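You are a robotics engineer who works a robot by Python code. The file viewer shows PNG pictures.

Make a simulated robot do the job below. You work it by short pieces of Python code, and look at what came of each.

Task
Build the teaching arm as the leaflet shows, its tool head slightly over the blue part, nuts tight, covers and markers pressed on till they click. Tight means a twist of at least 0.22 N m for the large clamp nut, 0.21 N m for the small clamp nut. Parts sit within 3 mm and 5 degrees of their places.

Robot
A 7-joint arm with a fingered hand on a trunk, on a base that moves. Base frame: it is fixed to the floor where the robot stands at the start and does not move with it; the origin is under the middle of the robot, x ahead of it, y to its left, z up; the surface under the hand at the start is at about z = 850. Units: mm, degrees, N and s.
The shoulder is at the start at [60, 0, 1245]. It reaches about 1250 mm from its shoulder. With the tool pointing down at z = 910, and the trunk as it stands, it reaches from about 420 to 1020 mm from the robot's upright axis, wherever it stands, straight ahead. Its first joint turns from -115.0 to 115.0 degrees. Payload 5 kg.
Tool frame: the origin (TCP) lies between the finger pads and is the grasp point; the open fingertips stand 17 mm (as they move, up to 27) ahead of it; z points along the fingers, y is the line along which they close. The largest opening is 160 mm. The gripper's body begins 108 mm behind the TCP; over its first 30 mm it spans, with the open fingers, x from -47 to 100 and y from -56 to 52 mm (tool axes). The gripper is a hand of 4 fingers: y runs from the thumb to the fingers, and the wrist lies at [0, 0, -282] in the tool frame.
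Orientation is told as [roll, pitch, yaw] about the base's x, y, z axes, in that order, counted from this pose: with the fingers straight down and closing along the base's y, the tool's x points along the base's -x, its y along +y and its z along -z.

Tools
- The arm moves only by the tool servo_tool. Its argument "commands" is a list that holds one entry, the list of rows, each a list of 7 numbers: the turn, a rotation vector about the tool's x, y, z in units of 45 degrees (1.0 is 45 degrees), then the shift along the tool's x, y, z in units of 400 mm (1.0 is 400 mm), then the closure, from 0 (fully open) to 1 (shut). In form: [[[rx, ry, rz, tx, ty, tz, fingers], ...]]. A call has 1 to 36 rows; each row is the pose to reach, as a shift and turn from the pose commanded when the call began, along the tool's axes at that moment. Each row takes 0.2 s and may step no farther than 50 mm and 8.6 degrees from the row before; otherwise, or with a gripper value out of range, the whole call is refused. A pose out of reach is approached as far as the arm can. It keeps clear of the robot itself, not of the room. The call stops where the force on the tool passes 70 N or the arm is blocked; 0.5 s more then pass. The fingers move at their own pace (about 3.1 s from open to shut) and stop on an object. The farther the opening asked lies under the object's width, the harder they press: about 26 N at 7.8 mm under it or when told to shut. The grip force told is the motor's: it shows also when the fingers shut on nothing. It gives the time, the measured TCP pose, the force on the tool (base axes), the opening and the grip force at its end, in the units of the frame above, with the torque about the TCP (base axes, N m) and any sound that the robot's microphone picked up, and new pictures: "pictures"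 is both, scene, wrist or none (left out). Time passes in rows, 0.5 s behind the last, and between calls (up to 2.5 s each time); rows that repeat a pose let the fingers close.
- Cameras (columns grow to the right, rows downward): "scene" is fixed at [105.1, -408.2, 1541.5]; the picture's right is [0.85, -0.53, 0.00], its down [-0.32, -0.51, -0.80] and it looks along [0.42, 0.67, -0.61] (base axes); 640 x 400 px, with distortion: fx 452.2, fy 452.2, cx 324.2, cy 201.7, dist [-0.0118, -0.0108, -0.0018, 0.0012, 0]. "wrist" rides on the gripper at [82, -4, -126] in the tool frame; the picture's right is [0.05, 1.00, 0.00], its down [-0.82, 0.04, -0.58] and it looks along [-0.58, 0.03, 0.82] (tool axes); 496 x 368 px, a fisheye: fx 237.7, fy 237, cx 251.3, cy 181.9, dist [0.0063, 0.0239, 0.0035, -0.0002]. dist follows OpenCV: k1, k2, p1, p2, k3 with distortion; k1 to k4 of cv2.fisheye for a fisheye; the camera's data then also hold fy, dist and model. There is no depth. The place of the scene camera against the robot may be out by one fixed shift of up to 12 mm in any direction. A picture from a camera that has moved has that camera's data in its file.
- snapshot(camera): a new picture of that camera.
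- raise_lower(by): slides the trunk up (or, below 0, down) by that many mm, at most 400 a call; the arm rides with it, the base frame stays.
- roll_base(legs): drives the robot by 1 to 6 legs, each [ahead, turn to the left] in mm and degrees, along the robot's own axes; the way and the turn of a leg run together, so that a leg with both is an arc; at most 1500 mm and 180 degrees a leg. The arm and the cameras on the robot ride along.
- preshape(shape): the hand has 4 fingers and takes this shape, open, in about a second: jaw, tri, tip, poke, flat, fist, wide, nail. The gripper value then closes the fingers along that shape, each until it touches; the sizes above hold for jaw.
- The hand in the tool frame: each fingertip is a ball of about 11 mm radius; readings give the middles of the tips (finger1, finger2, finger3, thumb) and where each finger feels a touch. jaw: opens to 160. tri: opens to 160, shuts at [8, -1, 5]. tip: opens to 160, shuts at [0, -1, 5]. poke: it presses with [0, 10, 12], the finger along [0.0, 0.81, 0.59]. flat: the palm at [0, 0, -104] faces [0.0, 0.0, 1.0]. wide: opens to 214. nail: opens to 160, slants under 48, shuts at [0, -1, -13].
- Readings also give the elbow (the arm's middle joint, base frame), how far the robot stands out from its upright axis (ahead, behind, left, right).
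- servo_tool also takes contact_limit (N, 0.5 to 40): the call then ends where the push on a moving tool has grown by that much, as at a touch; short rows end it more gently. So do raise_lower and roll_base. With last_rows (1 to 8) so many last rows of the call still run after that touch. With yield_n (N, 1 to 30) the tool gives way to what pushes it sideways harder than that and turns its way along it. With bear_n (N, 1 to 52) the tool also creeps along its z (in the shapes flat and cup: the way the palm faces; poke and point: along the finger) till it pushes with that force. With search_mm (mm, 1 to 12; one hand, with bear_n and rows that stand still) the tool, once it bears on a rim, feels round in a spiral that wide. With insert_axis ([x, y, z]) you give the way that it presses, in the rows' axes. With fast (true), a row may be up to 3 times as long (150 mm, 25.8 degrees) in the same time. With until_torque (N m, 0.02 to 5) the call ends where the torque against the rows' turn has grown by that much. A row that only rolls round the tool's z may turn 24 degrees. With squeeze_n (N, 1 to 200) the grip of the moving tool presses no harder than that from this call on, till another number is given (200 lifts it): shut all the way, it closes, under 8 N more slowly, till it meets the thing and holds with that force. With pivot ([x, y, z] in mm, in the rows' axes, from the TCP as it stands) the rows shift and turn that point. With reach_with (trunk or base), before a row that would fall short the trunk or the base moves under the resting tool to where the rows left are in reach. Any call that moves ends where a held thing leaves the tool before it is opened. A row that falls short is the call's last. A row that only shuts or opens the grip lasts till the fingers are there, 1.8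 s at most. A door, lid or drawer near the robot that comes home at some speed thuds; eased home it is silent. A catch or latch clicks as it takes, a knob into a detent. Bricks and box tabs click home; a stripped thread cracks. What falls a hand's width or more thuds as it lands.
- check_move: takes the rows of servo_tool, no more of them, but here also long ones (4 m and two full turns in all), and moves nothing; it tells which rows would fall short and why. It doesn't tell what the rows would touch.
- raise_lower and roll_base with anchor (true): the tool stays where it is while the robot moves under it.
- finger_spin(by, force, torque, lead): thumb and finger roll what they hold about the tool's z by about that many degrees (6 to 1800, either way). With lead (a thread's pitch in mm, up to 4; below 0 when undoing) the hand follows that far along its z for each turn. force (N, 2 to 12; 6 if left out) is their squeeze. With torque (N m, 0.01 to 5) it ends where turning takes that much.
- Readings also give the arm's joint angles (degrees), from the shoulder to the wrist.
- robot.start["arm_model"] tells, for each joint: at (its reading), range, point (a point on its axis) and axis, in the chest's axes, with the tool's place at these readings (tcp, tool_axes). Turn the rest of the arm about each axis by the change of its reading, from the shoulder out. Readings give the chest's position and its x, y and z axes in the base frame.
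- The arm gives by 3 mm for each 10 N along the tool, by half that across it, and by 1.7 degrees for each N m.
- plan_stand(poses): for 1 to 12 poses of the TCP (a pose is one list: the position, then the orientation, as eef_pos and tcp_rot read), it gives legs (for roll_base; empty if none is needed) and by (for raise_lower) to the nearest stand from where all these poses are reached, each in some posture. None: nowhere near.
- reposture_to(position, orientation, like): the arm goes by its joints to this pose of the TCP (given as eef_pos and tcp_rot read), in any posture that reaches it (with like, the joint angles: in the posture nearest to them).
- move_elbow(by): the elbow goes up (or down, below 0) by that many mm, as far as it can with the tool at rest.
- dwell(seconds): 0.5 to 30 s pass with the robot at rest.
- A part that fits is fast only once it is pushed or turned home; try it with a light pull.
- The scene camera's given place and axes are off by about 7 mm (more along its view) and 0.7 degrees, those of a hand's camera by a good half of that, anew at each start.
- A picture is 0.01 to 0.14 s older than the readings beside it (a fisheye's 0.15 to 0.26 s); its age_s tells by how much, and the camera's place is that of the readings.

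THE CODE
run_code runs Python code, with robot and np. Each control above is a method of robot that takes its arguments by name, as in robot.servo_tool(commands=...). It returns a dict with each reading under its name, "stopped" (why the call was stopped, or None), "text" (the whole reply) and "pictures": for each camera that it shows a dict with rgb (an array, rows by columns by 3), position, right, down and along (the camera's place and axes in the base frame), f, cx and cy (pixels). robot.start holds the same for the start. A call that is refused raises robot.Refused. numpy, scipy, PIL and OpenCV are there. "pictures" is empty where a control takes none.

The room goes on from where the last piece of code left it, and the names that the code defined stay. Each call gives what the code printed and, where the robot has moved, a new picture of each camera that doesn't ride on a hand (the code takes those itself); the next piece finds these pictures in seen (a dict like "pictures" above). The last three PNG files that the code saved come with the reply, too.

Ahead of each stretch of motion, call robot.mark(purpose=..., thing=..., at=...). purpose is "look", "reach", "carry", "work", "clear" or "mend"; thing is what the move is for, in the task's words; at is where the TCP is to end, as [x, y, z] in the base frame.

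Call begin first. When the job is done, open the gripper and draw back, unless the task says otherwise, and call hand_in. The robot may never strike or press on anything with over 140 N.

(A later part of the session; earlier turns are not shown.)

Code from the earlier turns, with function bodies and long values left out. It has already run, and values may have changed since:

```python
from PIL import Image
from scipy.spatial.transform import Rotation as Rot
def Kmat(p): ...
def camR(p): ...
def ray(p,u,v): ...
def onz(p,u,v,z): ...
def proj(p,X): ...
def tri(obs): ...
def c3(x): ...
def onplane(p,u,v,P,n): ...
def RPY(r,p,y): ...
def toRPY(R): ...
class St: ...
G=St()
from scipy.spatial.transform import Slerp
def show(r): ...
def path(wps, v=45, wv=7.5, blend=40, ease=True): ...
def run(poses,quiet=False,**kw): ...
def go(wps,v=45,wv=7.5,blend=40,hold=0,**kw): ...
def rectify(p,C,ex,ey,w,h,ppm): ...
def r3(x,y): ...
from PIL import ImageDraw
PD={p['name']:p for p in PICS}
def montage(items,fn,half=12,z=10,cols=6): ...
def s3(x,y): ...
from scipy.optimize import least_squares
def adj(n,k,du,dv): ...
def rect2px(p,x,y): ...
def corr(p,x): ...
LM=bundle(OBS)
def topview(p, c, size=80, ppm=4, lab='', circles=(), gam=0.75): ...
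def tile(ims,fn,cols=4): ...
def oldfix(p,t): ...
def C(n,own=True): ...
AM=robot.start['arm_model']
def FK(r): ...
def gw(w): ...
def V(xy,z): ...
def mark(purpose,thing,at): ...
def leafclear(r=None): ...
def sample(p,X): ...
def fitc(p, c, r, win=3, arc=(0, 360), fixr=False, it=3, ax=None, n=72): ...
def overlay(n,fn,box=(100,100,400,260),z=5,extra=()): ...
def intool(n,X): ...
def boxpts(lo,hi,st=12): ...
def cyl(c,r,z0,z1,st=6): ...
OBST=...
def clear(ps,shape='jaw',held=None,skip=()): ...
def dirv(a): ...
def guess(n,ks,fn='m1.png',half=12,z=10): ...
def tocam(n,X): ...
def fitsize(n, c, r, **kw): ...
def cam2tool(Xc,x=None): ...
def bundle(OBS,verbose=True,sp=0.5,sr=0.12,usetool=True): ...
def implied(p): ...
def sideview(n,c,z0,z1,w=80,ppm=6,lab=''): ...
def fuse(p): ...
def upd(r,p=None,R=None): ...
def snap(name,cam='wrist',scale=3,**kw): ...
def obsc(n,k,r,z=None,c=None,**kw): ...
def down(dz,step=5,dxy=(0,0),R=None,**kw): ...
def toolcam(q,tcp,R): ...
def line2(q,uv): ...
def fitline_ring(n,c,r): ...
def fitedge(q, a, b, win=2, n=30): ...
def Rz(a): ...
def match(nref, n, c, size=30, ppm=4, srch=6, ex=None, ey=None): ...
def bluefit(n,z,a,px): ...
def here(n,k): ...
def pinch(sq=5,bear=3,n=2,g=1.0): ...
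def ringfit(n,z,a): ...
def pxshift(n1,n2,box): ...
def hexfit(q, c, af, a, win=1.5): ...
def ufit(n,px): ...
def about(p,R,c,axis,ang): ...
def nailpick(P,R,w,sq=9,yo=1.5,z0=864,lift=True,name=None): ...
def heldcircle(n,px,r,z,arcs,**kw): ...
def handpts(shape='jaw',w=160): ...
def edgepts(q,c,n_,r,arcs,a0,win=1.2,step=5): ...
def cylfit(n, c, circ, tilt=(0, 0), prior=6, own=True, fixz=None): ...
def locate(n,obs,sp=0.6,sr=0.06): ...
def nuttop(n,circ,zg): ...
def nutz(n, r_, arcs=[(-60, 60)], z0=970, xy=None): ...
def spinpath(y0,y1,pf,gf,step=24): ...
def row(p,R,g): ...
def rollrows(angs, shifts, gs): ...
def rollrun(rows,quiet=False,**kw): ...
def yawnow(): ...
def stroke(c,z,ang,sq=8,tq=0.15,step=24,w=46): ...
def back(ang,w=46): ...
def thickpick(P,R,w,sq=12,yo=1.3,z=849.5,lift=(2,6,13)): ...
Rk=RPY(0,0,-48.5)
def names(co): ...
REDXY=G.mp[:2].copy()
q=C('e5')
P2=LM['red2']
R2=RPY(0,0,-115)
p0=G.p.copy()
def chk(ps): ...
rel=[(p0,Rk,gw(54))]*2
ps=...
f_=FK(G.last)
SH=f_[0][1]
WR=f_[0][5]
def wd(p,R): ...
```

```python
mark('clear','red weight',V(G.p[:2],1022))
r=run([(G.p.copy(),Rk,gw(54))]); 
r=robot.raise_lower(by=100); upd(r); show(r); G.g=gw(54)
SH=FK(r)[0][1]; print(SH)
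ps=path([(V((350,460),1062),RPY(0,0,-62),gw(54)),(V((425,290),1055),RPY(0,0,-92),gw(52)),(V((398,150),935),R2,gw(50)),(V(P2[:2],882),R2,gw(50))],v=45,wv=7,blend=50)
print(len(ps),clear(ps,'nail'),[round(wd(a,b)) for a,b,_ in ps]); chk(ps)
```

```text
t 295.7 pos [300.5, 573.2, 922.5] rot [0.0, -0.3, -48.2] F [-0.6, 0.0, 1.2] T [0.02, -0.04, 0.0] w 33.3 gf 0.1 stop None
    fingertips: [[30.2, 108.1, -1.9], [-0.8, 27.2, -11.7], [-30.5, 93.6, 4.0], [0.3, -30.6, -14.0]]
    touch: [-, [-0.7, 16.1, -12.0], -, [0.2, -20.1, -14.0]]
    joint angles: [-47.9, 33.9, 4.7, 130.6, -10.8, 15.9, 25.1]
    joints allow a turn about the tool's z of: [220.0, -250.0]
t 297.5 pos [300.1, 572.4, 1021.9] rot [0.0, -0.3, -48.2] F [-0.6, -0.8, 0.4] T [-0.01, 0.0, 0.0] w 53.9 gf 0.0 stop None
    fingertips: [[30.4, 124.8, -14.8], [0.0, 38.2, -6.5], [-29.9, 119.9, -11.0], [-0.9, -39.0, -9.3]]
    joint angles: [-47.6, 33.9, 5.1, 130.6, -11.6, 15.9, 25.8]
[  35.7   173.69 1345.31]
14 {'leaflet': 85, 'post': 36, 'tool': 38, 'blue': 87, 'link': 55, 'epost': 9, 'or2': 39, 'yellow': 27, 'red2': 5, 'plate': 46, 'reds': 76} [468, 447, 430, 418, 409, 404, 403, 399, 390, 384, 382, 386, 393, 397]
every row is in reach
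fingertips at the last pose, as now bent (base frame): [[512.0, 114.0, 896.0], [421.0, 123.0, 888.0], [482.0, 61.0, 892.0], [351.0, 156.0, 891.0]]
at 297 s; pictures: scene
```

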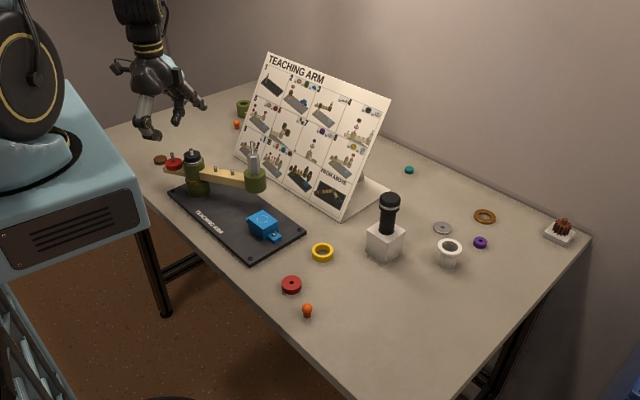

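```python
snap('e6')
mark('reach','second red weight',V(P2[:2],850))
ps=path([(V((350,465),1072),RPY(0,0,-62),gw(54)),(V((425,290),1062),RPY(0,0,-92),gw(52)),(V((398,150),935),R2,gw(50)),(V(P2[:2],882),R2,gw(50))],v=45,wv=7,blend=50)
print(clear(ps,'nail'))
r=run(ps+[ps[-1]]*2); snap('e7')
```

```text
{'leaflet': 87, 'post': 38, 'tool': 38, 'blue': 90, 'link': 57, 'epost': 17, 'or2': 39, 'yellow': 27, 'red2': 5, 'plate': 46, 'reds': 78}
t 300.9 pos [386.3, 138.4, 881.8] rot [-0.1, 0.0, -115.0] F [0.1, -0.3, -0.2] T [0.03, -0.03, 0.03] w 50.7 gf 0.1 stop None
    mean force: [0.14, -0.11, -0.72]
    fingertips: [[30.4, 124.8, -14.8], [0.5, 35.4, -9.6], [-30.6, 122.0, -12.4], [-0.6, -37.6, -11.6]]
    joint angles: [10.9, 51.6, 0.4, 141.9, 0.9, -13.4, 18.1]
    joints allow a turn about the tool's z of: [260.0, -290.0]
at 301 s; pictures: scene, e6.png, e7.png
```

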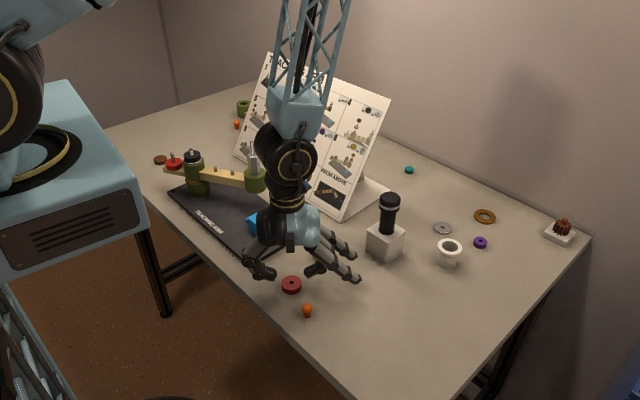

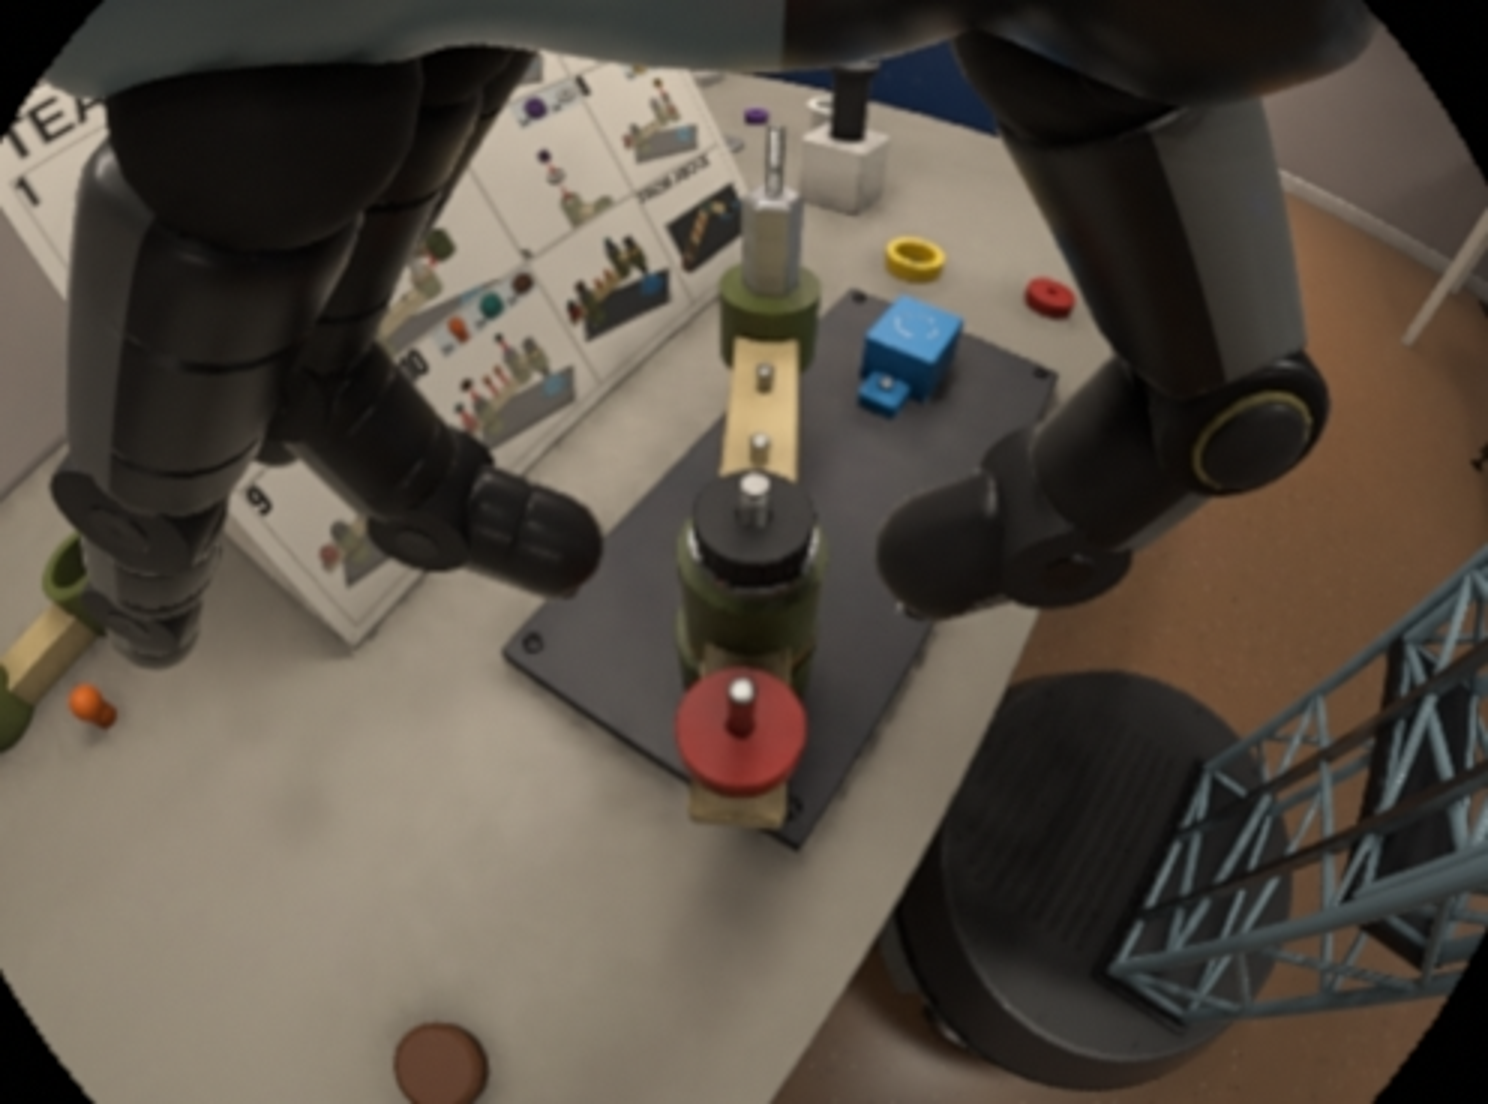

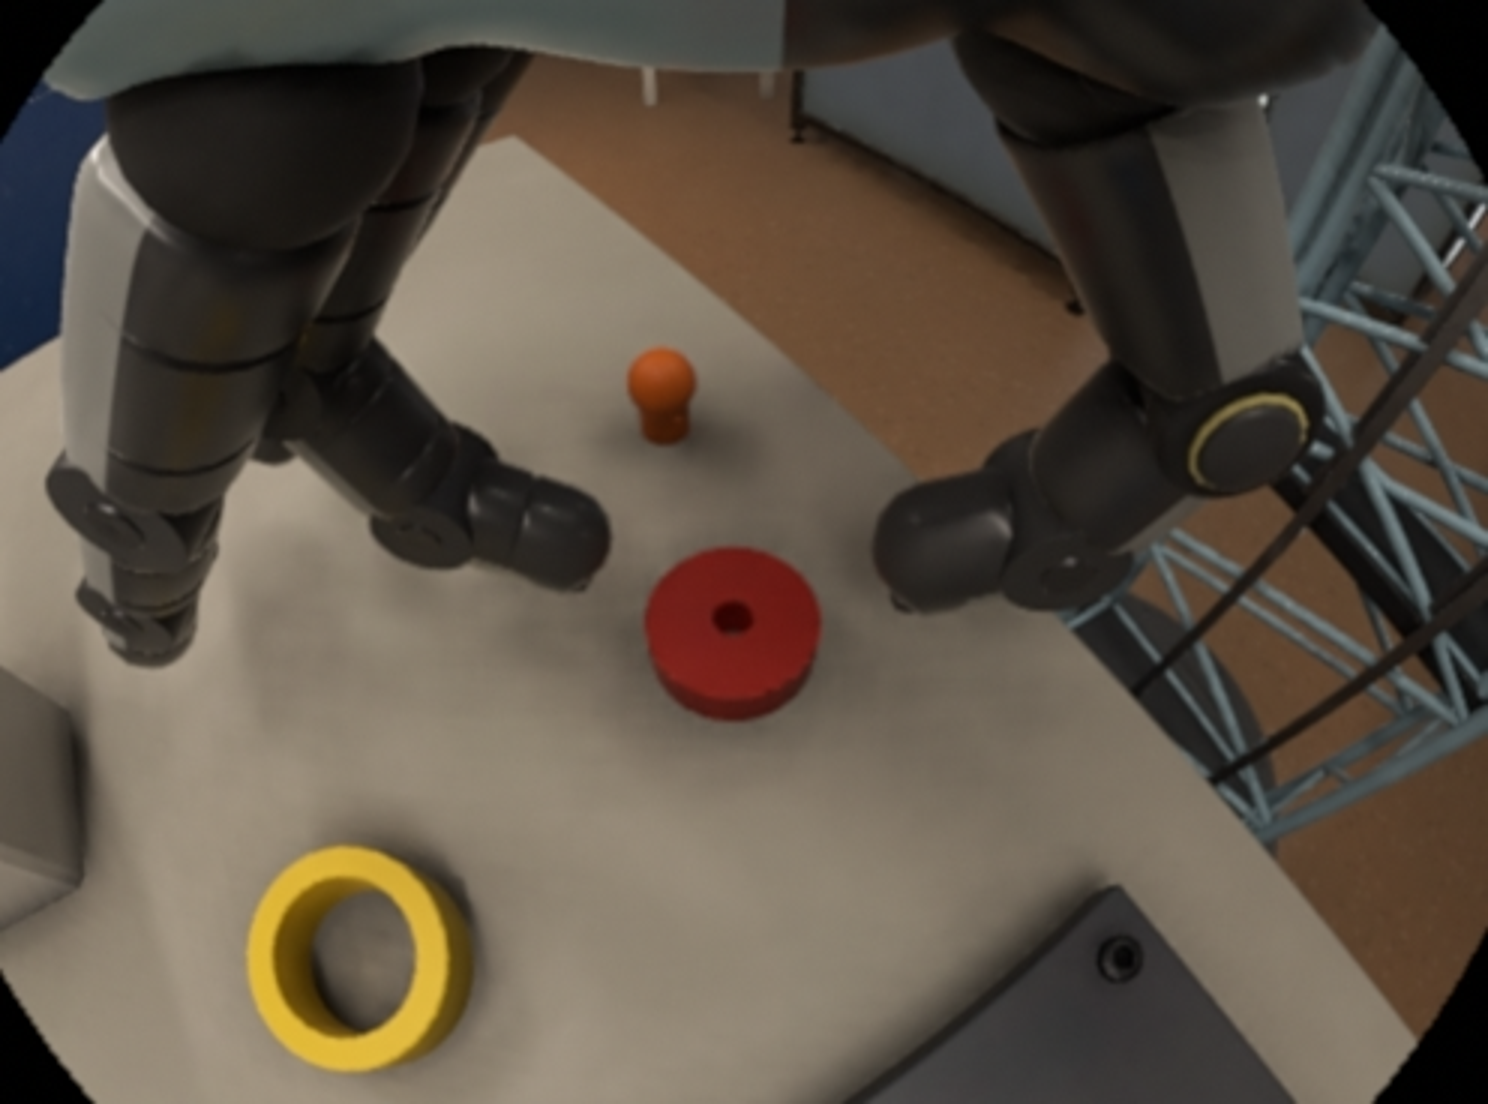

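```python
q=C('e7'); c2=fitc(q,onz(q,*r3(733,618),865),4.3,win=1.5); c3_=fitc(q,c2[0],19.8,win=1.5,arc=[(-115-90,-115+90)]); print(c2,c3_,fitc(q,LM['yellow'],23,win=2,arc=[(-60,120)]),fitc(q,LM['yellow'],15.5,win=2))
P2n=(c2[0]+c3_[0])/2
r=thickpick(P2n[:2],R2,50,sq=12,yo=1.3,z=849.8,lift=None)
if r['grip_width']>25:
    mark('carry','second red weight',V(REDXY,936))
    p0=G.p.copy(); r=run([(p0+[0,0,z],R2,1.0) for z in (0.7,1.6,3,5,9,16,26)])
    if r['grip_width']>25:
        ps=path([(V((400,152),940),R2,1.),(V((425,290),1062),RPY(0,0,-92),1.),(V((350,465),1072),RPY(0,0,-62),1.),(V(REDXY,1025),Rk,1.),(V(REDXY,971),Rk,1.)],v=42,wv=7,blend=50)
        print(clear(ps,'nail',held=cyl((0,0),20,-15,0)))
        r=run(ps+[ps[-1]]*2); snap('e8')
```

```text
(array([387.57, 138.31, 865.  ]), 4.41, 0.11) (array([387.62, 138.67, 865.  ]), 19.88, 0.09) (array([488.56, 184.66, 867.28]), 22.92, 0.02) (array([488.67, 184.67, 867.28]), 16.35, 0.07)
down [0.19 0.01 1.71] True
t 304.1 pos [388.8, 138.6, 851.2] rot [0.0, 0.0, -115.0] F [-0.8, 1.0, -0.5] T [0.02, 0.02, 0.0] w 37.6 gf 0.1 stop None
    mean force: [-0.14, 0.03, 0.4]
    fingertips: [[30.4, 124.8, -14.8], [-0.4, 29.7, -11.4], [-29.6, 120.6, -10.3], [-0.5, -32.4, -13.6]]
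    touch: [-, [-0.6, 18.3, -11.5], -, [1.2, -20.3, -12.4]]
    joint angles: [10.9, 56.0, 0.4, 139.6, 0.9, -15.5, 18.0]
    joints allow a turn about the tool's z of: [260.0, -290.0]
t 306.4 pos [389.2, 138.3, 877.4] rot [-0.1, 0.0, -115.0] F [0.7, 0.4, -1.0] T [0.0, 0.04, -0.05] w 33.5 gf 11.4 stop None
    fingertips: [[29.3, 100.2, 3.3], [0.0, 25.6, -12.1], [-29.5, 99.1, 2.1], [-0.2, -31.2, -13.9]]
    touch: [-, [-1.9, 19.7, -12.0], -, [1.7, -21.2, -12.1]]
    joint angles: [10.9, 52.2, 0.4, 141.3, 1.0, -13.3, 17.9]
    joints allow a turn about the tool's z of: [260.0, -290.0]
{'leaflet': 87, 'post': 18, 'tool': 38, 'blue': 100, 'link': 8, 'epost': 34, 'or2': 54, 'yellow': 37, 'red2': 33, 'plate': 64, 'reds': 33}
t 310.2 pos [302.0, 576.6, 970.6] rot [0.0, -0.1, -48.5] F [-1.1, 0.1, 2.5] T [-0.04, 0.01, -0.01] w 29.8 gf 11.9 stop None
    mean force: [-0.46, -0.22, 0.79]
    fingertips: [[29.3, 100.2, 3.3], [-0.5, 23.8, -12.9], [-30.5, 95.9, 3.8], [0.1, -29.2, -13.7]]
    touch: [-, [0.9, 15.8, -7.2], -, [-0.8, -20.2, -3.2]]
    joint angles: [-49.7, 40.4, 2.4, 129.2, -9.1, 10.6, 23.6]
    joints allow a turn about the tool's z of: [220.0, -250.0]
at 310 s; pictures: scene, e8.png
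```

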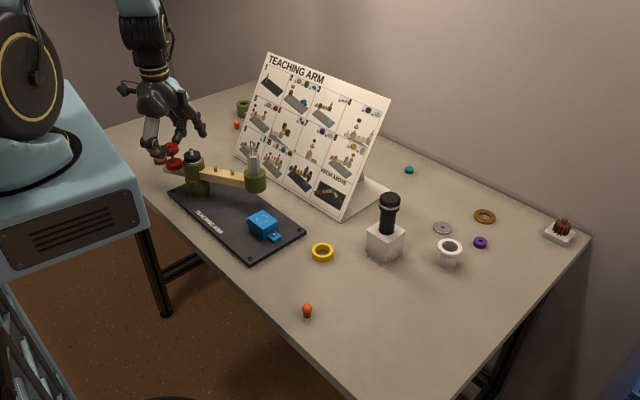

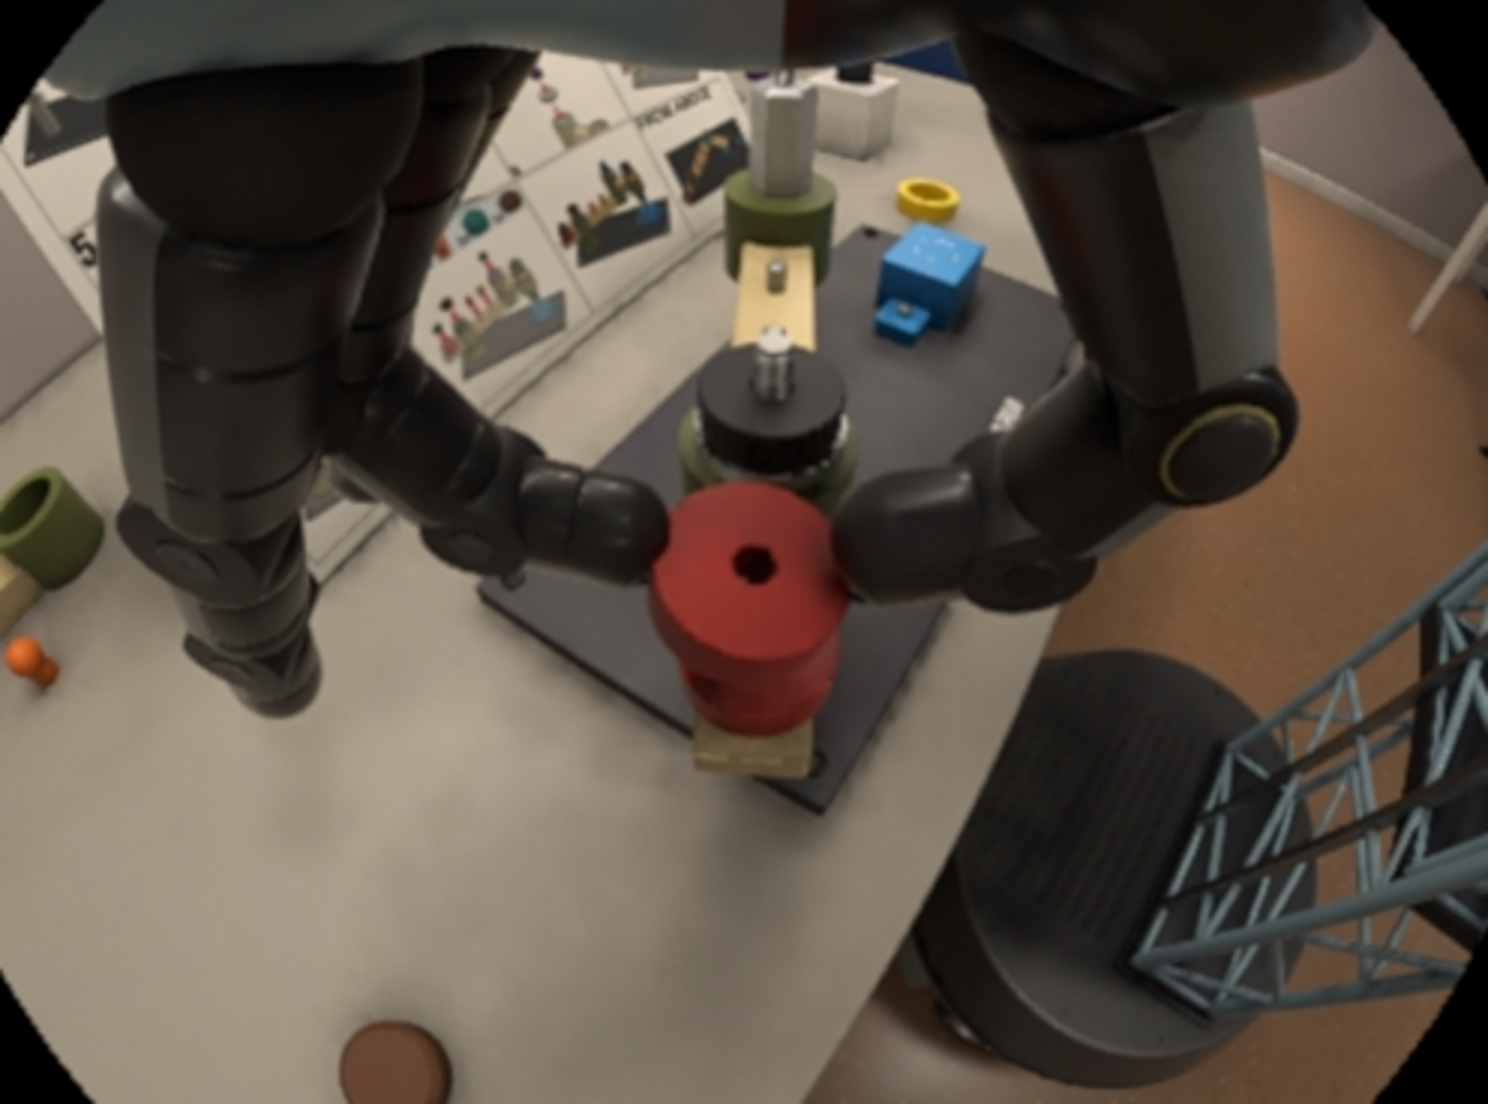

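```python
LM['red2_old']=LM.pop('red2')
locate('e8',{'sc1':r3(817,763),'sc2':r3(512,578),'sc3':r3(871,232),'pin1':r3(904,308),'post':r3(774,345),'or1':r3(23,657),'pinB':r3(777,268)})
q=C('e8')
for tl in [(0,0),(5,8),(-5,8),(0,15)]:
    cf=cylfit('e8',onz(q,*r3(755,566),976),[(0,19.8,[(-55,55),(115,245)]),(0,4.3,[(0,360)])],tilt=tl,prior=15); print(cf,intool('e8',cf[0]),Rk.T@cf[2])
def circ3(c,n,r_,st=8):
    n=np.array(n)/np.linalg.norm(n); u=np.cross(n,[1,0,0]); u/=np.linalg.norm(u); v=np.cross(n,u); an=np.radians(np.arange(0,360,st)); return np.array(c)+r_*(np.cos(an)[:,None]*u+np.sin(an)[:,None]*v)
def ovl(n,fn,box,z=7,pts=(),gam=0.6):
    p_=PD[n]; q=C(n); im=Image.fromarray((255*(p_['rgb']/255.)**gam).astype(np.uint8)).crop(box).resize(((box[2]-box[0])*z,(box[3]-box[1])*z),Image.BICUBIC); d=ImageDraw.Draw(im)
    cols=[(0,255,255),(255,255,0),(255,0,255),(0,255,0),(255,255,255),(0,128,255)]
    for i,X in enumerate(pts):
        for u,v in proj(q,X): x_,y_=(u-box[0]+.5)*z,(v-box[1]+.5)*z; d.ellipse([x_-1,y_-1,x_+1,y_+1],fill=cols[i%6])
    (im.rotate(180) if p_['model']=='fisheye' else im).save(fn)
ovl('e8','ov.png',(185,100,305,230),8,[np.r_[circ3(cf[0],cf[2],19.8),circ3(cf[0],cf[2],4.3,20)],circ3(cf[0]-14*cf[2],cf[2],19.8),circ3(LM['tailpin'],[0,0,1],3.5,20),circ3(V(LM['tailpin'][:2],937),[0,0,1],19.8)])
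```

```text
DP [ 0.16 -0.04  0.56 -0.01 -0.01 -0.  ] {'sc1': np.float64(1.1), 'sc2': np.float64(0.1), 'sc3': np.float64(0.2), 'pin1': np.float64(0.0), 'post': np.float64(0.5), 'or1': np.float64(0.6), 'pinB': np.float64(0.2)}
(array([298.31, 576.83, 978.62]), array([10.69, -4.23]), array([-0.19, -0.07,  0.98]), 0.3) [ 2.65 -2.61 -8.65] [ 0.07 -0.19 -0.98]
(array([298.13, 577.03, 978.6 ]), array([ 9.69, -2.08]), array([-0.15, -0.08,  0.99]), 0.24) [ 2.92 -2.62 -8.64] [ 0.04 -0.17 -0.99]
(array([298.78, 576.28, 977.46]), array([ 9.87, -5.17]), array([-0.19, -0.05,  0.98]), 0.29) [ 1.92 -2.62 -7.5 ] [ 0.09 -0.17 -0.98]
(array([301.28, 574.02, 972.18]), array([-2.24, -1.27]), array([0.01, 0.04, 1.  ]), 0.22) [-1.41 -2.25 -2.21] [ 0.02  0.04 -1.  ]
at 310 s; pictures: ov.png
```

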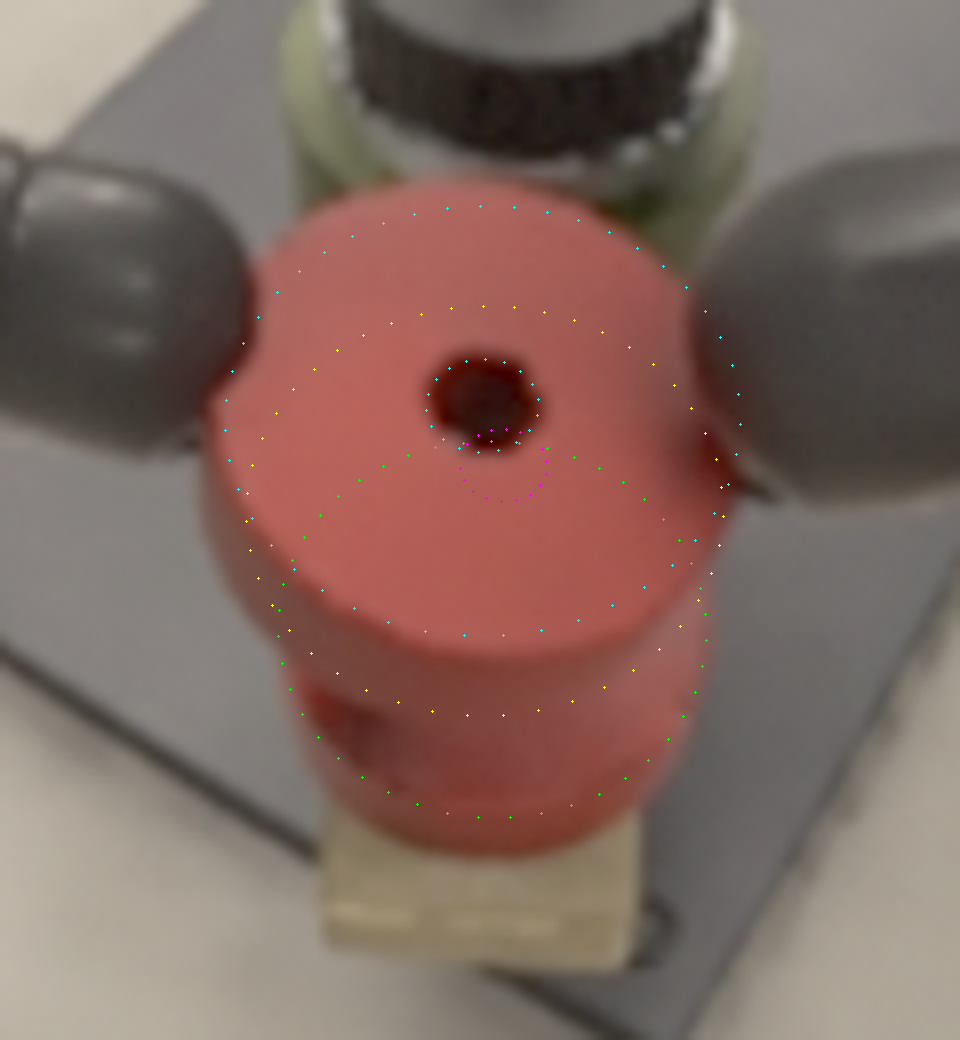

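```python
def rays(q,uv):
    return np.array([(lambda X:(X-q['position'])/np.linalg.norm(X-q['position']))(onz(q,u,v,q['position'][2]-100)) for u,v in uv])
def ovpx(box,z,P_): return [(box[2]-X/z-0.5,box[3]-Y/z-0.5) for X,Y in P_]
def fitpts(n,x0,sets):
    q=C(n); Ds=[rays(q,s_[2]) for s_ in sets]
    def nv(x): v=np.array([x[3],x[4],1.]); return v/np.linalg.norm(v)
    def f(x):
        n_=nv(x); out=[]
        for (h,r_,_),D in zip(sets,Ds):
            cc=x[:3]-n_*h; t=((cc-q['position'])@n_)/(D@n_); out.append(np.linalg.norm(q['position']+D*t[:,None]-cc,axis=1)-r_)
        return np.concatenate(out)
    o=least_squares(f,x0,loss='soft_l1',f_scale=0.3); return o.x[:3],nv(o.x),np.round(o.fun,1)
bx=(185,100,305,230)
top_=ovpx(bx,8,[(300,222),(370,188),(460,178),(560,192),(620,220),(680,268),(735,490),(715,550),(660,610),(590,642),(500,655),(400,632),(310,575),(250,500),(215,420)])
hol_=ovpx(bx,8,[(483,349),(541,402),(490,452),(426,395)]); bot_=ovpx(bx,8,[(201,490),(230,580),(275,640)])
c_r,n_r,res_=fitpts('e8',[298,577,978,-0.15,-0.08],[(0,19.8,top_),(0,4.3,hol_),(14,19.8,bot_)]); print(c_r,n_r,res_,intool('e8',c_r),Rk.T@n_r)
a0=-48.5; rv_=np.degrees(np.cross([0,0,1.],n_r)); tl=(rv_@dirv(a0),rv_@dirv(a0+90))
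cf=cylfit('e8',c_r,[(0,19.8,[(-55,55),(115,245)]),(0,4.3,[(0,360)]),(14,19.8,[(100,135)])],tilt=tl,prior=60); print(cf,intool('e8',cf[0]),Rk.T@cf[2]); print('bottom centre',cf[0]-14*cf[2],c_r-14*n_r)
ovl('e8','ov.png',bx,8,[np.r_[circ3(cf[0],cf[2],19.8),circ3(cf[0],cf[2],4.3,20)],circ3(cf[0]-14*cf[2],cf[2],19.8),circ3(LM['tailpin'],[0,0,1],3.5,20),circ3(cf[0]-14*cf[2],cf[2],4.3,20)])
```

```text
[298.46 576.69 978.65] [-0.2  -0.04  0.98] [ 0.  -0.1 -0.4  0.1  0.3  0.3 -0.4  0.   0.2  0.   0.1 -0.1 -0.3 -0.4  0.1 -0.2 -0.3  0.1  0.2  0.1 -0.   0. ] [ 2.44 -2.59 -8.69] [ 0.1  -0.17 -0.98]
(array([298.31, 576.84, 978.64]), array([10.64, -4.24]), array([-0.19, -0.07,  0.98]), 0.22) [ 2.66 -2.61 -8.67] [ 0.07 -0.18 -0.98]
bottom centre [300.92 577.78 964.91] [301.19 577.18 964.93]
at 310 s; pictures: ov.png
```

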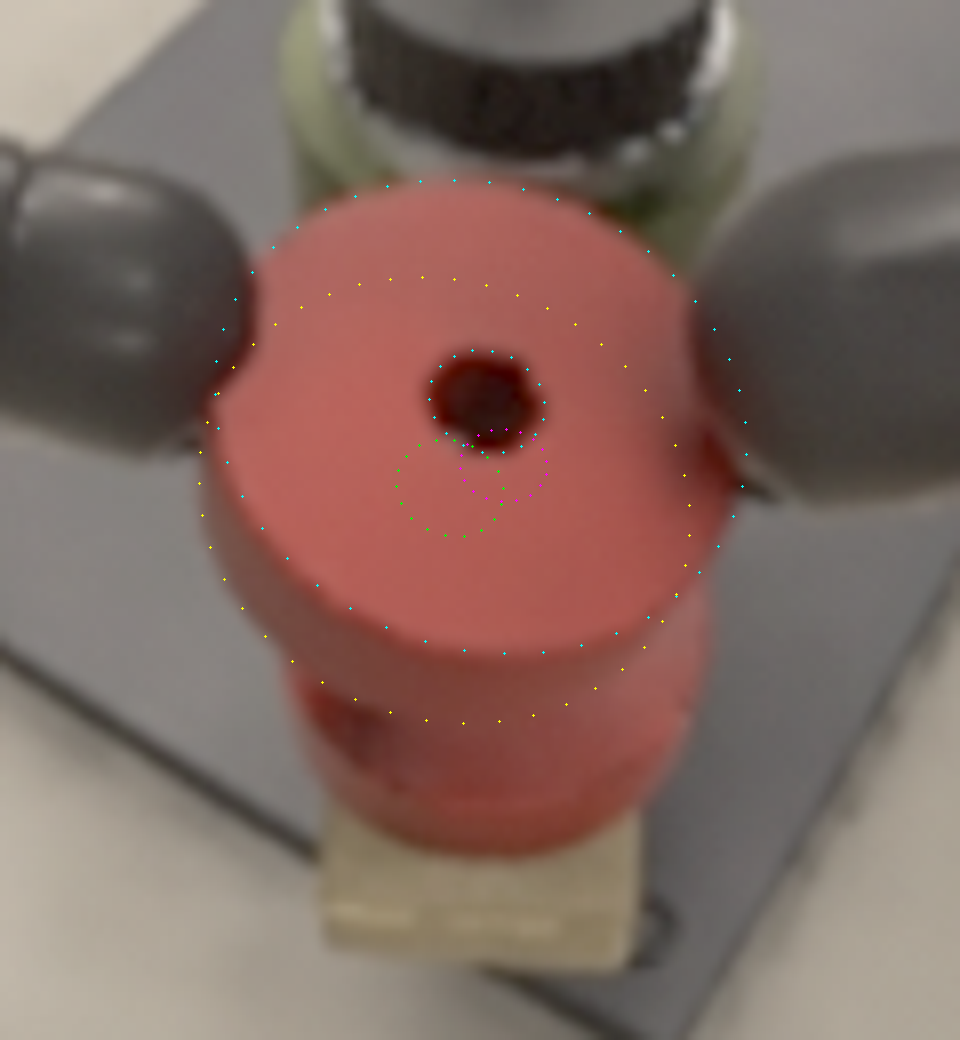

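```python
def levelmove(cb,n_,tgt):
    # hand pose that makes normal n_ vertical and brings point cb to tgt
    ax=np.cross(n_,[0,0,1.]); ang=np.degrees(np.arcsin(np.linalg.norm(ax))); Q=Rot.from_rotvec(ax/np.linalg.norm(ax)*np.radians(ang)).as_matrix()
    return np.array(tgt)+Q@(G.p-cb),Q@G.R,ang
def interp(p1,R1,n,g=None,arc=0):
    p0=G.p.copy(); sl=Slerp([0,1],Rot.from_matrix([G.R,R1])); ts=0.5-0.5*np.cos(np.pi*np.linspace(0,1,n+1)[1:])
    return [(p0+(p1-p0)*t+[0,0,arc*np.sin(np.pi*t)],sl(t).as_matrix(),G.g if g is None else g) for t in ts]
mark('mend','second red weight',V(REDXY,936))
nn=(cf[2]+n_r)/2; nn/=np.linalg.norm(nn); cb=(cf[0]+c_r)/2-14*nn
PINXY=np.array([300.6,571.5])
p1,R1,an_=levelmove(cb,nn,V(PINXY,966.5)); print(p1,toRPY(R1),an_)
ps=interp(p1,R1,6,arc=1.5); print(clear(ps,'nail'))
r=run(ps+[ps[-1]]); snap('e9')
```

```text
[302.52 570.84 971.31] [-10.28   5.   -48.87] 11.407247331099628
{'leaflet': 88, 'post': 19, 'link': 8, 'brown': 111, 'plate': 84, 'reds': 29}
t 311.8 pos [303.2, 570.4, 970.0] rot [-10.3, 4.8, -49.0] F [0.1, -0.1, -1.2] T [-0.01, -0.05, 0.03] w 27.1 gf 12.0 stop None
    fingertips: [[29.3, 100.2, 3.3], [-0.5, 24.8, -10.5], [-30.1, 95.7, 4.2], [0.1, -27.4, -14.0]]
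    touch: [-, [1.3, 16.7, -6.6], -, [-1.8, -20.3, -2.8]]
    joint angles: [-36.2, 43.5, 13.1, 123.7, -6.5, 23.1, 16.0]
    joints allow a turn about the tool's z of: [220.0, -240.0]
at 312 s; pictures: scene, e9.png
```

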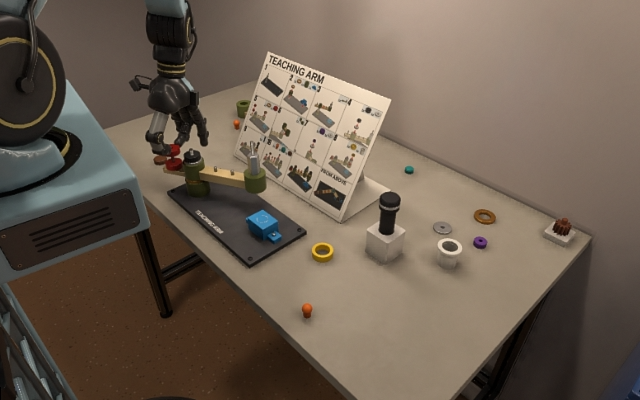

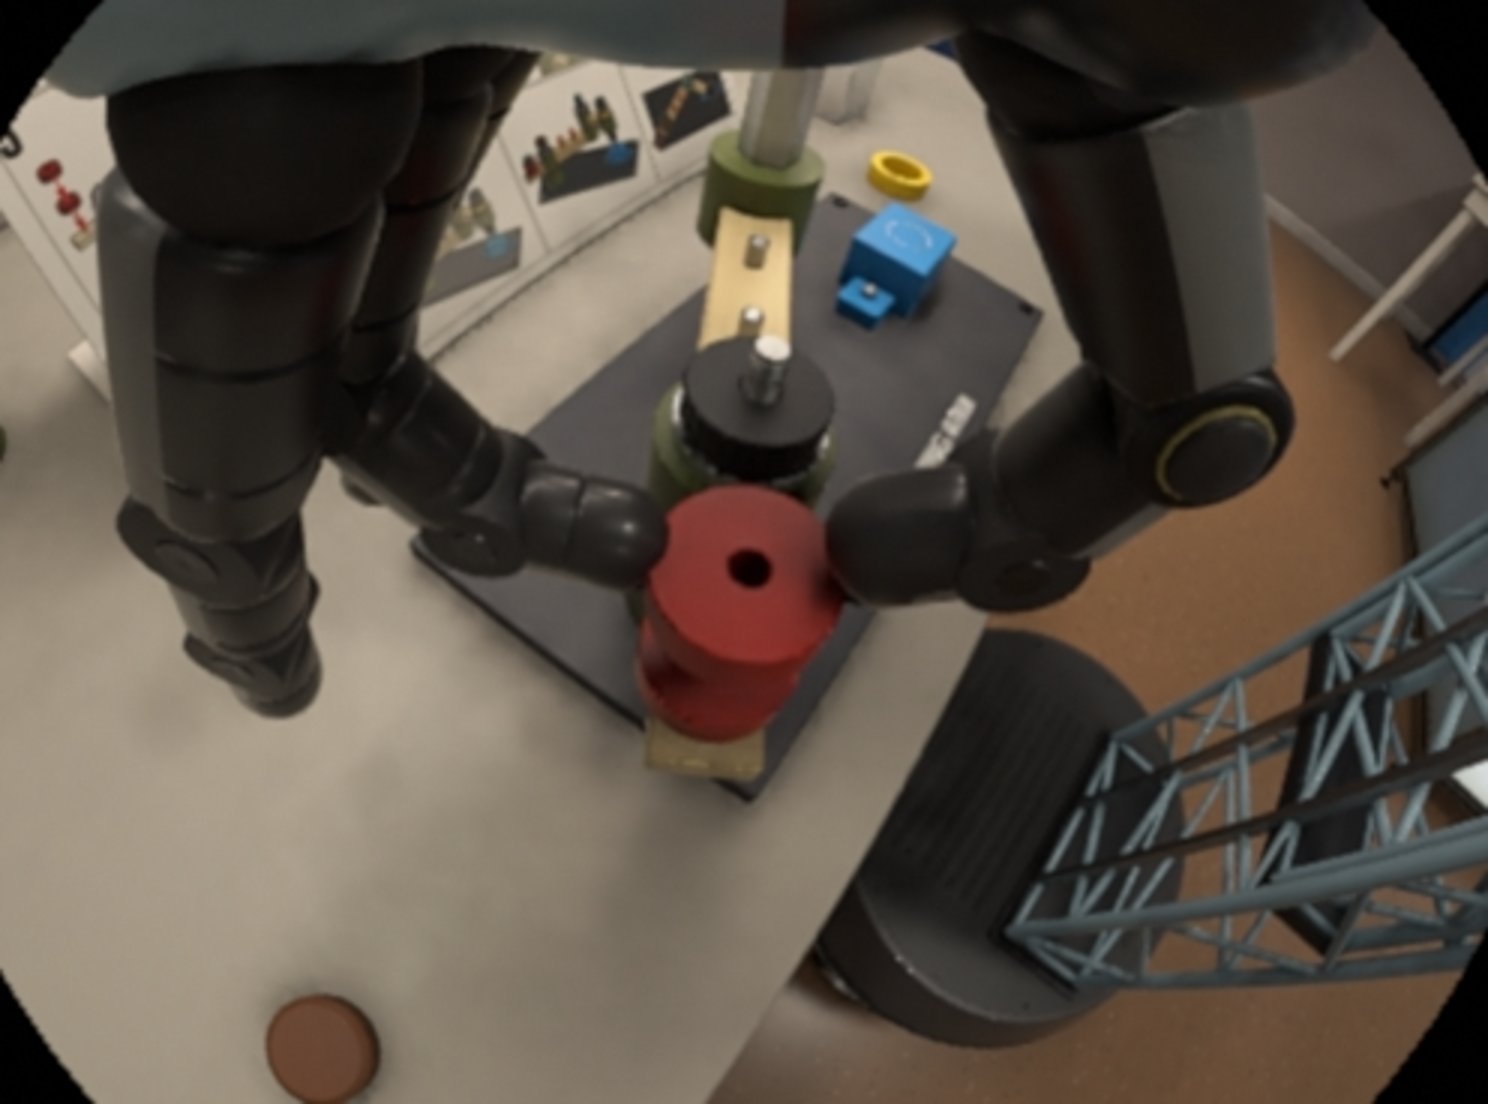

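```python
locate('e9',{'sc3':r3(841,202),'sc4':r3(1026,309),'pin1':r3(870,290),'post':r3(771,349),'pinB':r3(758,243),'pinA':r3(751,316),'yellow':r3(900,168)})
q=C('e9')
cf=cylfit('e9',onz(q,*r3(749,568),979),[(0,19.8,[(-55,55),(115,245)]),(0,4.3,[(0,360)]),(14,19.8,[(225,255)])],tilt=(0,0),prior=30); print(cf,intool('e9',cf[0])); print('bottom centre',cf[0]-14*cf[2])
cf=cylfit('e9',cf[0],[(0,19.8,[(-55,55),(115,245)]),(0,4.3,[(0,360)])],tilt=cf[1],prior=30); print(cf,intool('e9',cf[0])); print('bottom centre',cf[0]-14*cf[2])
ovl('e9','ov.png',(190,100,310,230),8,[np.r_[circ3(cf[0],cf[2],19.8),circ3(cf[0],cf[2],4.3,20)],circ3(cf[0]-14*cf[2],cf[2],19.8),circ3(V(PINXY,963.4),[0,0,1],3.5,20),circ3(cf[0]-14*cf[2],cf[2],4.3,20),circ3(V(PINXY,937),[0,0,1],19.8),circ3(V(PINXY,923),[0,0,1],19.8)])
```

```text
DP [ 0.02  0.12 -0.   -0.03  0.04 -0.04] {'sc3': np.float64(0.3), 'sc4': np.float64(0.3), 'pin1': np.float64(0.5), 'post': np.float64(0.5), 'pinB': np.float64(0.1), 'pinA': np.float64(0.4), 'yellow': np.float64(0.3)}
(array([301.05, 571.58, 977.74]), array([ 0.35, -0.14]), array([-0.01, -0.  ,  1.  ]), 0.36) [ 2.57 -1.73 -7.66]
bottom centre [301.14 571.61 963.74]
(array([301.61, 570.64, 975.77]), array([-0.05, -2.49]), array([-0.03,  0.03,  1.  ]), 0.4) [ 1.34 -1.58 -5.79]
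bottom centre [302.   570.18 961.79]
at 312 s; pictures: ov.png
```

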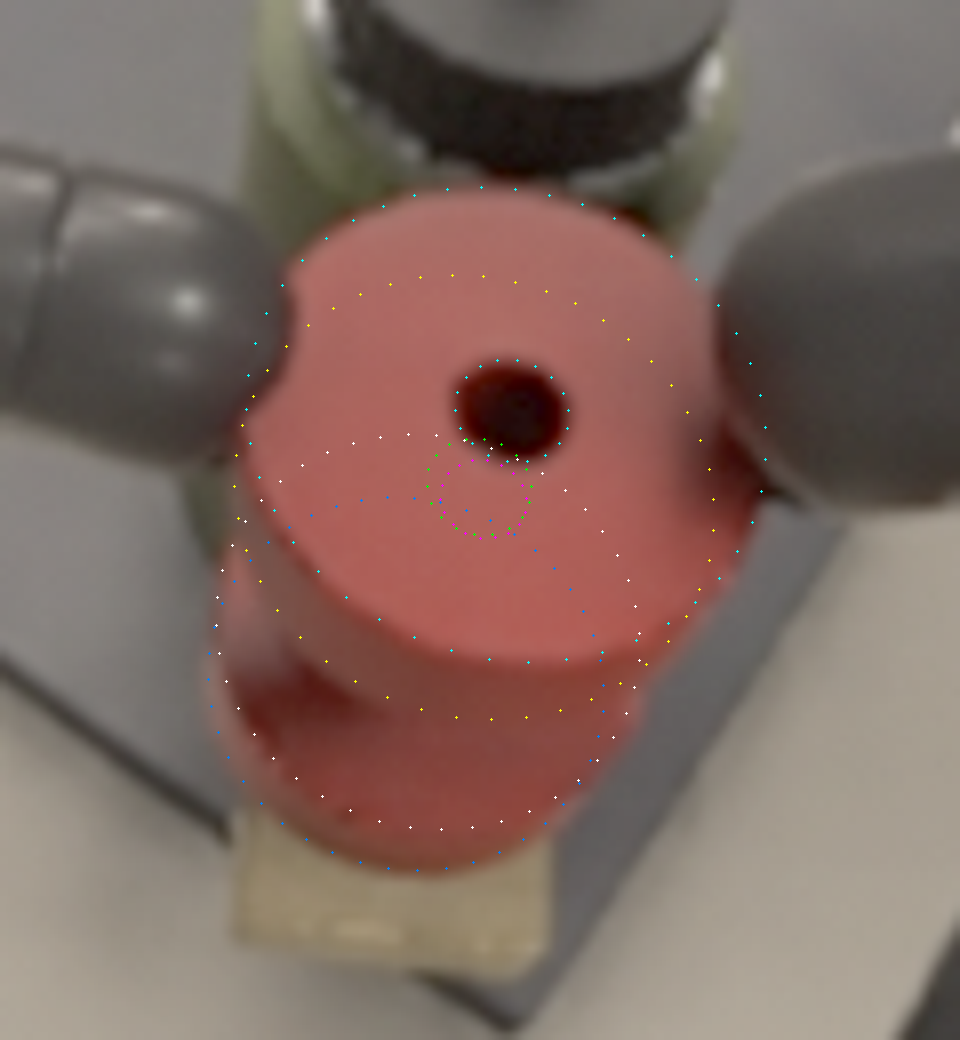

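```python
mark('carry','second red weight',V(REDXY,941))
p0=G.p.copy(); R1=G.R.copy(); dd_=np.array([-0.5,0.1,0])
r=run([(p0+dd_*t,R1,1.) for t in (0.6,1,1,1,1,1)],bear_n=2); print(G.mp-p0)
if G.mp[2]<p0[2]-3.5:
    r=down(G.p[2]-938,step=3.5,R=R1,contact_limit=3); print(G.mp)
snap('e10')
```

```text
t 313.2 pos [302.1, 571.3, 966.2] rot [-10.3, 4.8, -49.0] F [0.4, 0.4, -1.4] T [0.0, 0.0, -0.02] w 27.1 gf 12.5 stop None
    mean force: [0.5, -0.12, -1.26]
    fingertips: [[29.3, 100.2, 3.3], [-0.5, 24.8, -10.5], [-30.1, 95.7, 4.2], [0.1, -27.4, -14.0]]
    touch: [-, [-0.5, 17.4, -7.6], -, [-1.0, -19.5, -2.0]]
    joint angles: [-36.4, 43.8, 13.0, 123.7, -6.5, 22.7, 16.1]
    joints allow a turn about the tool's z of: [220.0, -240.0]
[-0.66 -0.01 -3.19]
at 313 s; pictures: scene, e10.png
```

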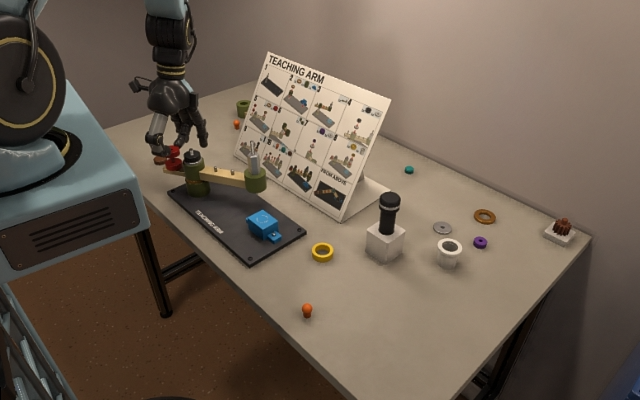

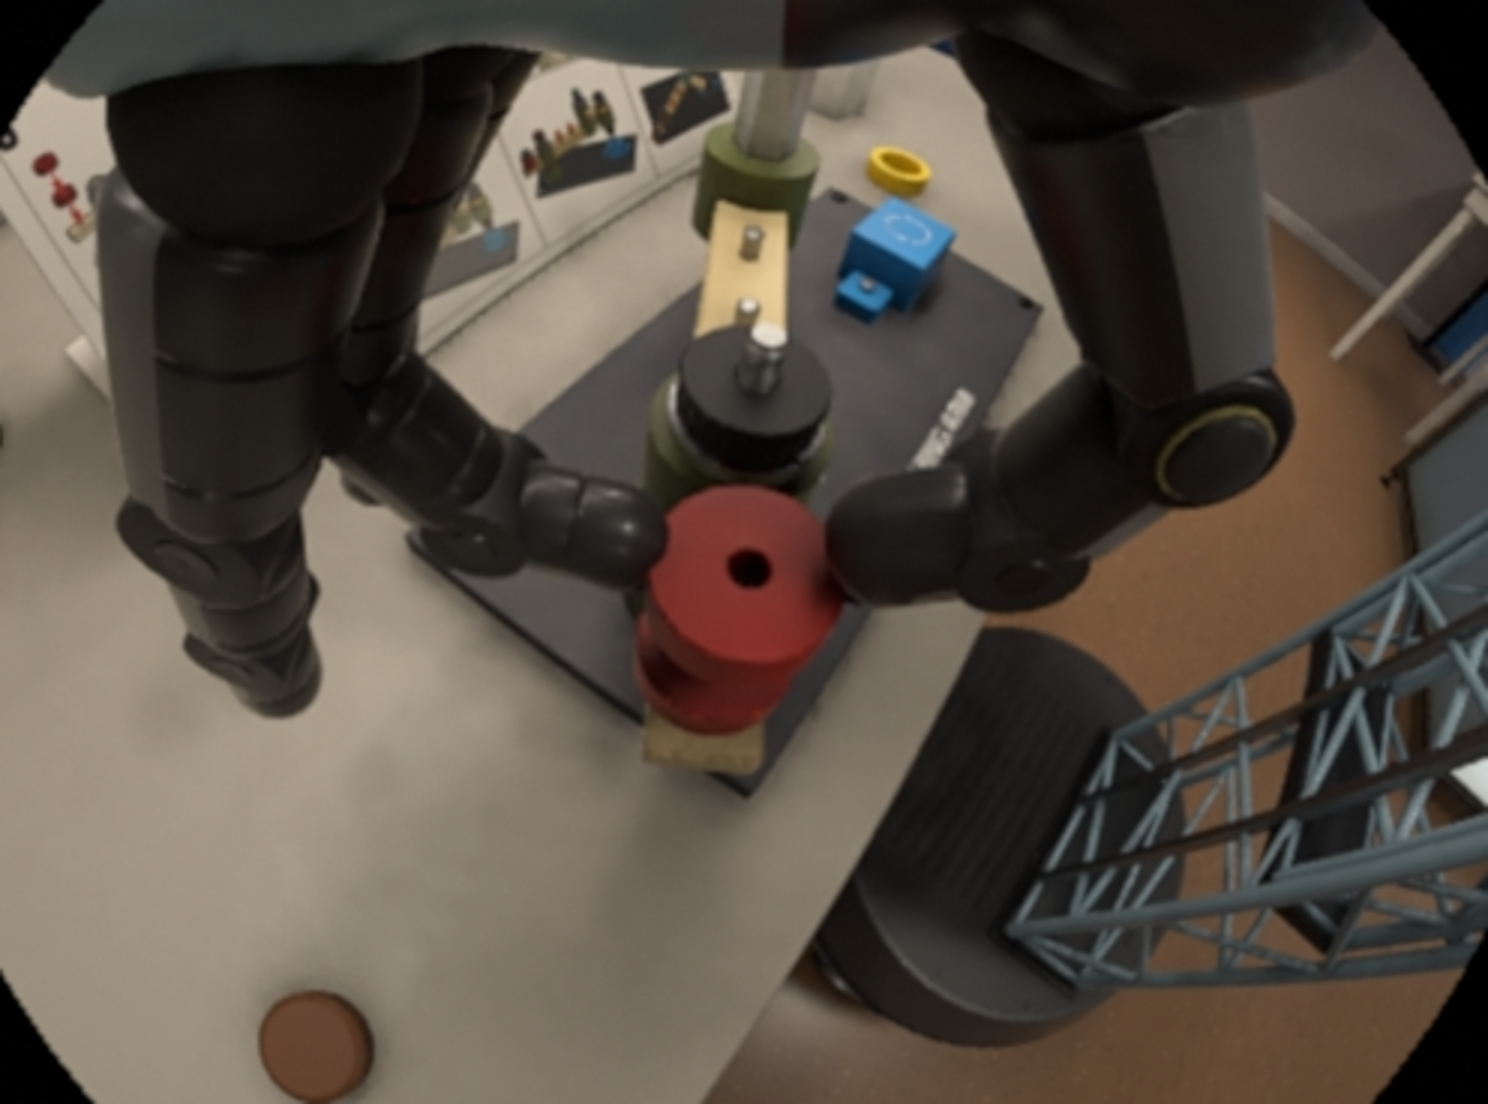

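```python
r=down(G.p[2]-938,step=3.5,R=R1,contact_limit=3); print(G.mp)
snap('e11')
```

```text
t 315.5 pos [301.3, 570.5, 944.4] rot [-10.3, 4.8, -49.0] F [-0.7, -0.5, -0.8] T [-0.03, -0.04, 0.03] w 27.1 gf 12.4 stop stopped in row 9: the force on the tool changed by as much as was asked; the commanded pose now lies on the row's line, as far along as the tool got
    fingertips: [[29.3, 100.2, 3.3], [-0.5, 24.8, -10.5], [-30.1, 95.7, 4.2], [0.1, -27.4, -14.0]]
    touch: [-, [-0.3, 17.0, -7.5], -, [0.4, -20.1, -1.9]]
    joint angles: [-37.0, 46.3, 12.2, 123.1, -6.9, 20.8, 16.2]
    joints allow a turn about the tool's z of: [220.0, -240.0]
    stopped in row 9: the force on the tool changed by as much as was asked; the commanded pose now lies on the row's line, as far along as the tool got
[301.48 569.59 944.67]
at 316 s; pictures: scene, e11.png
```

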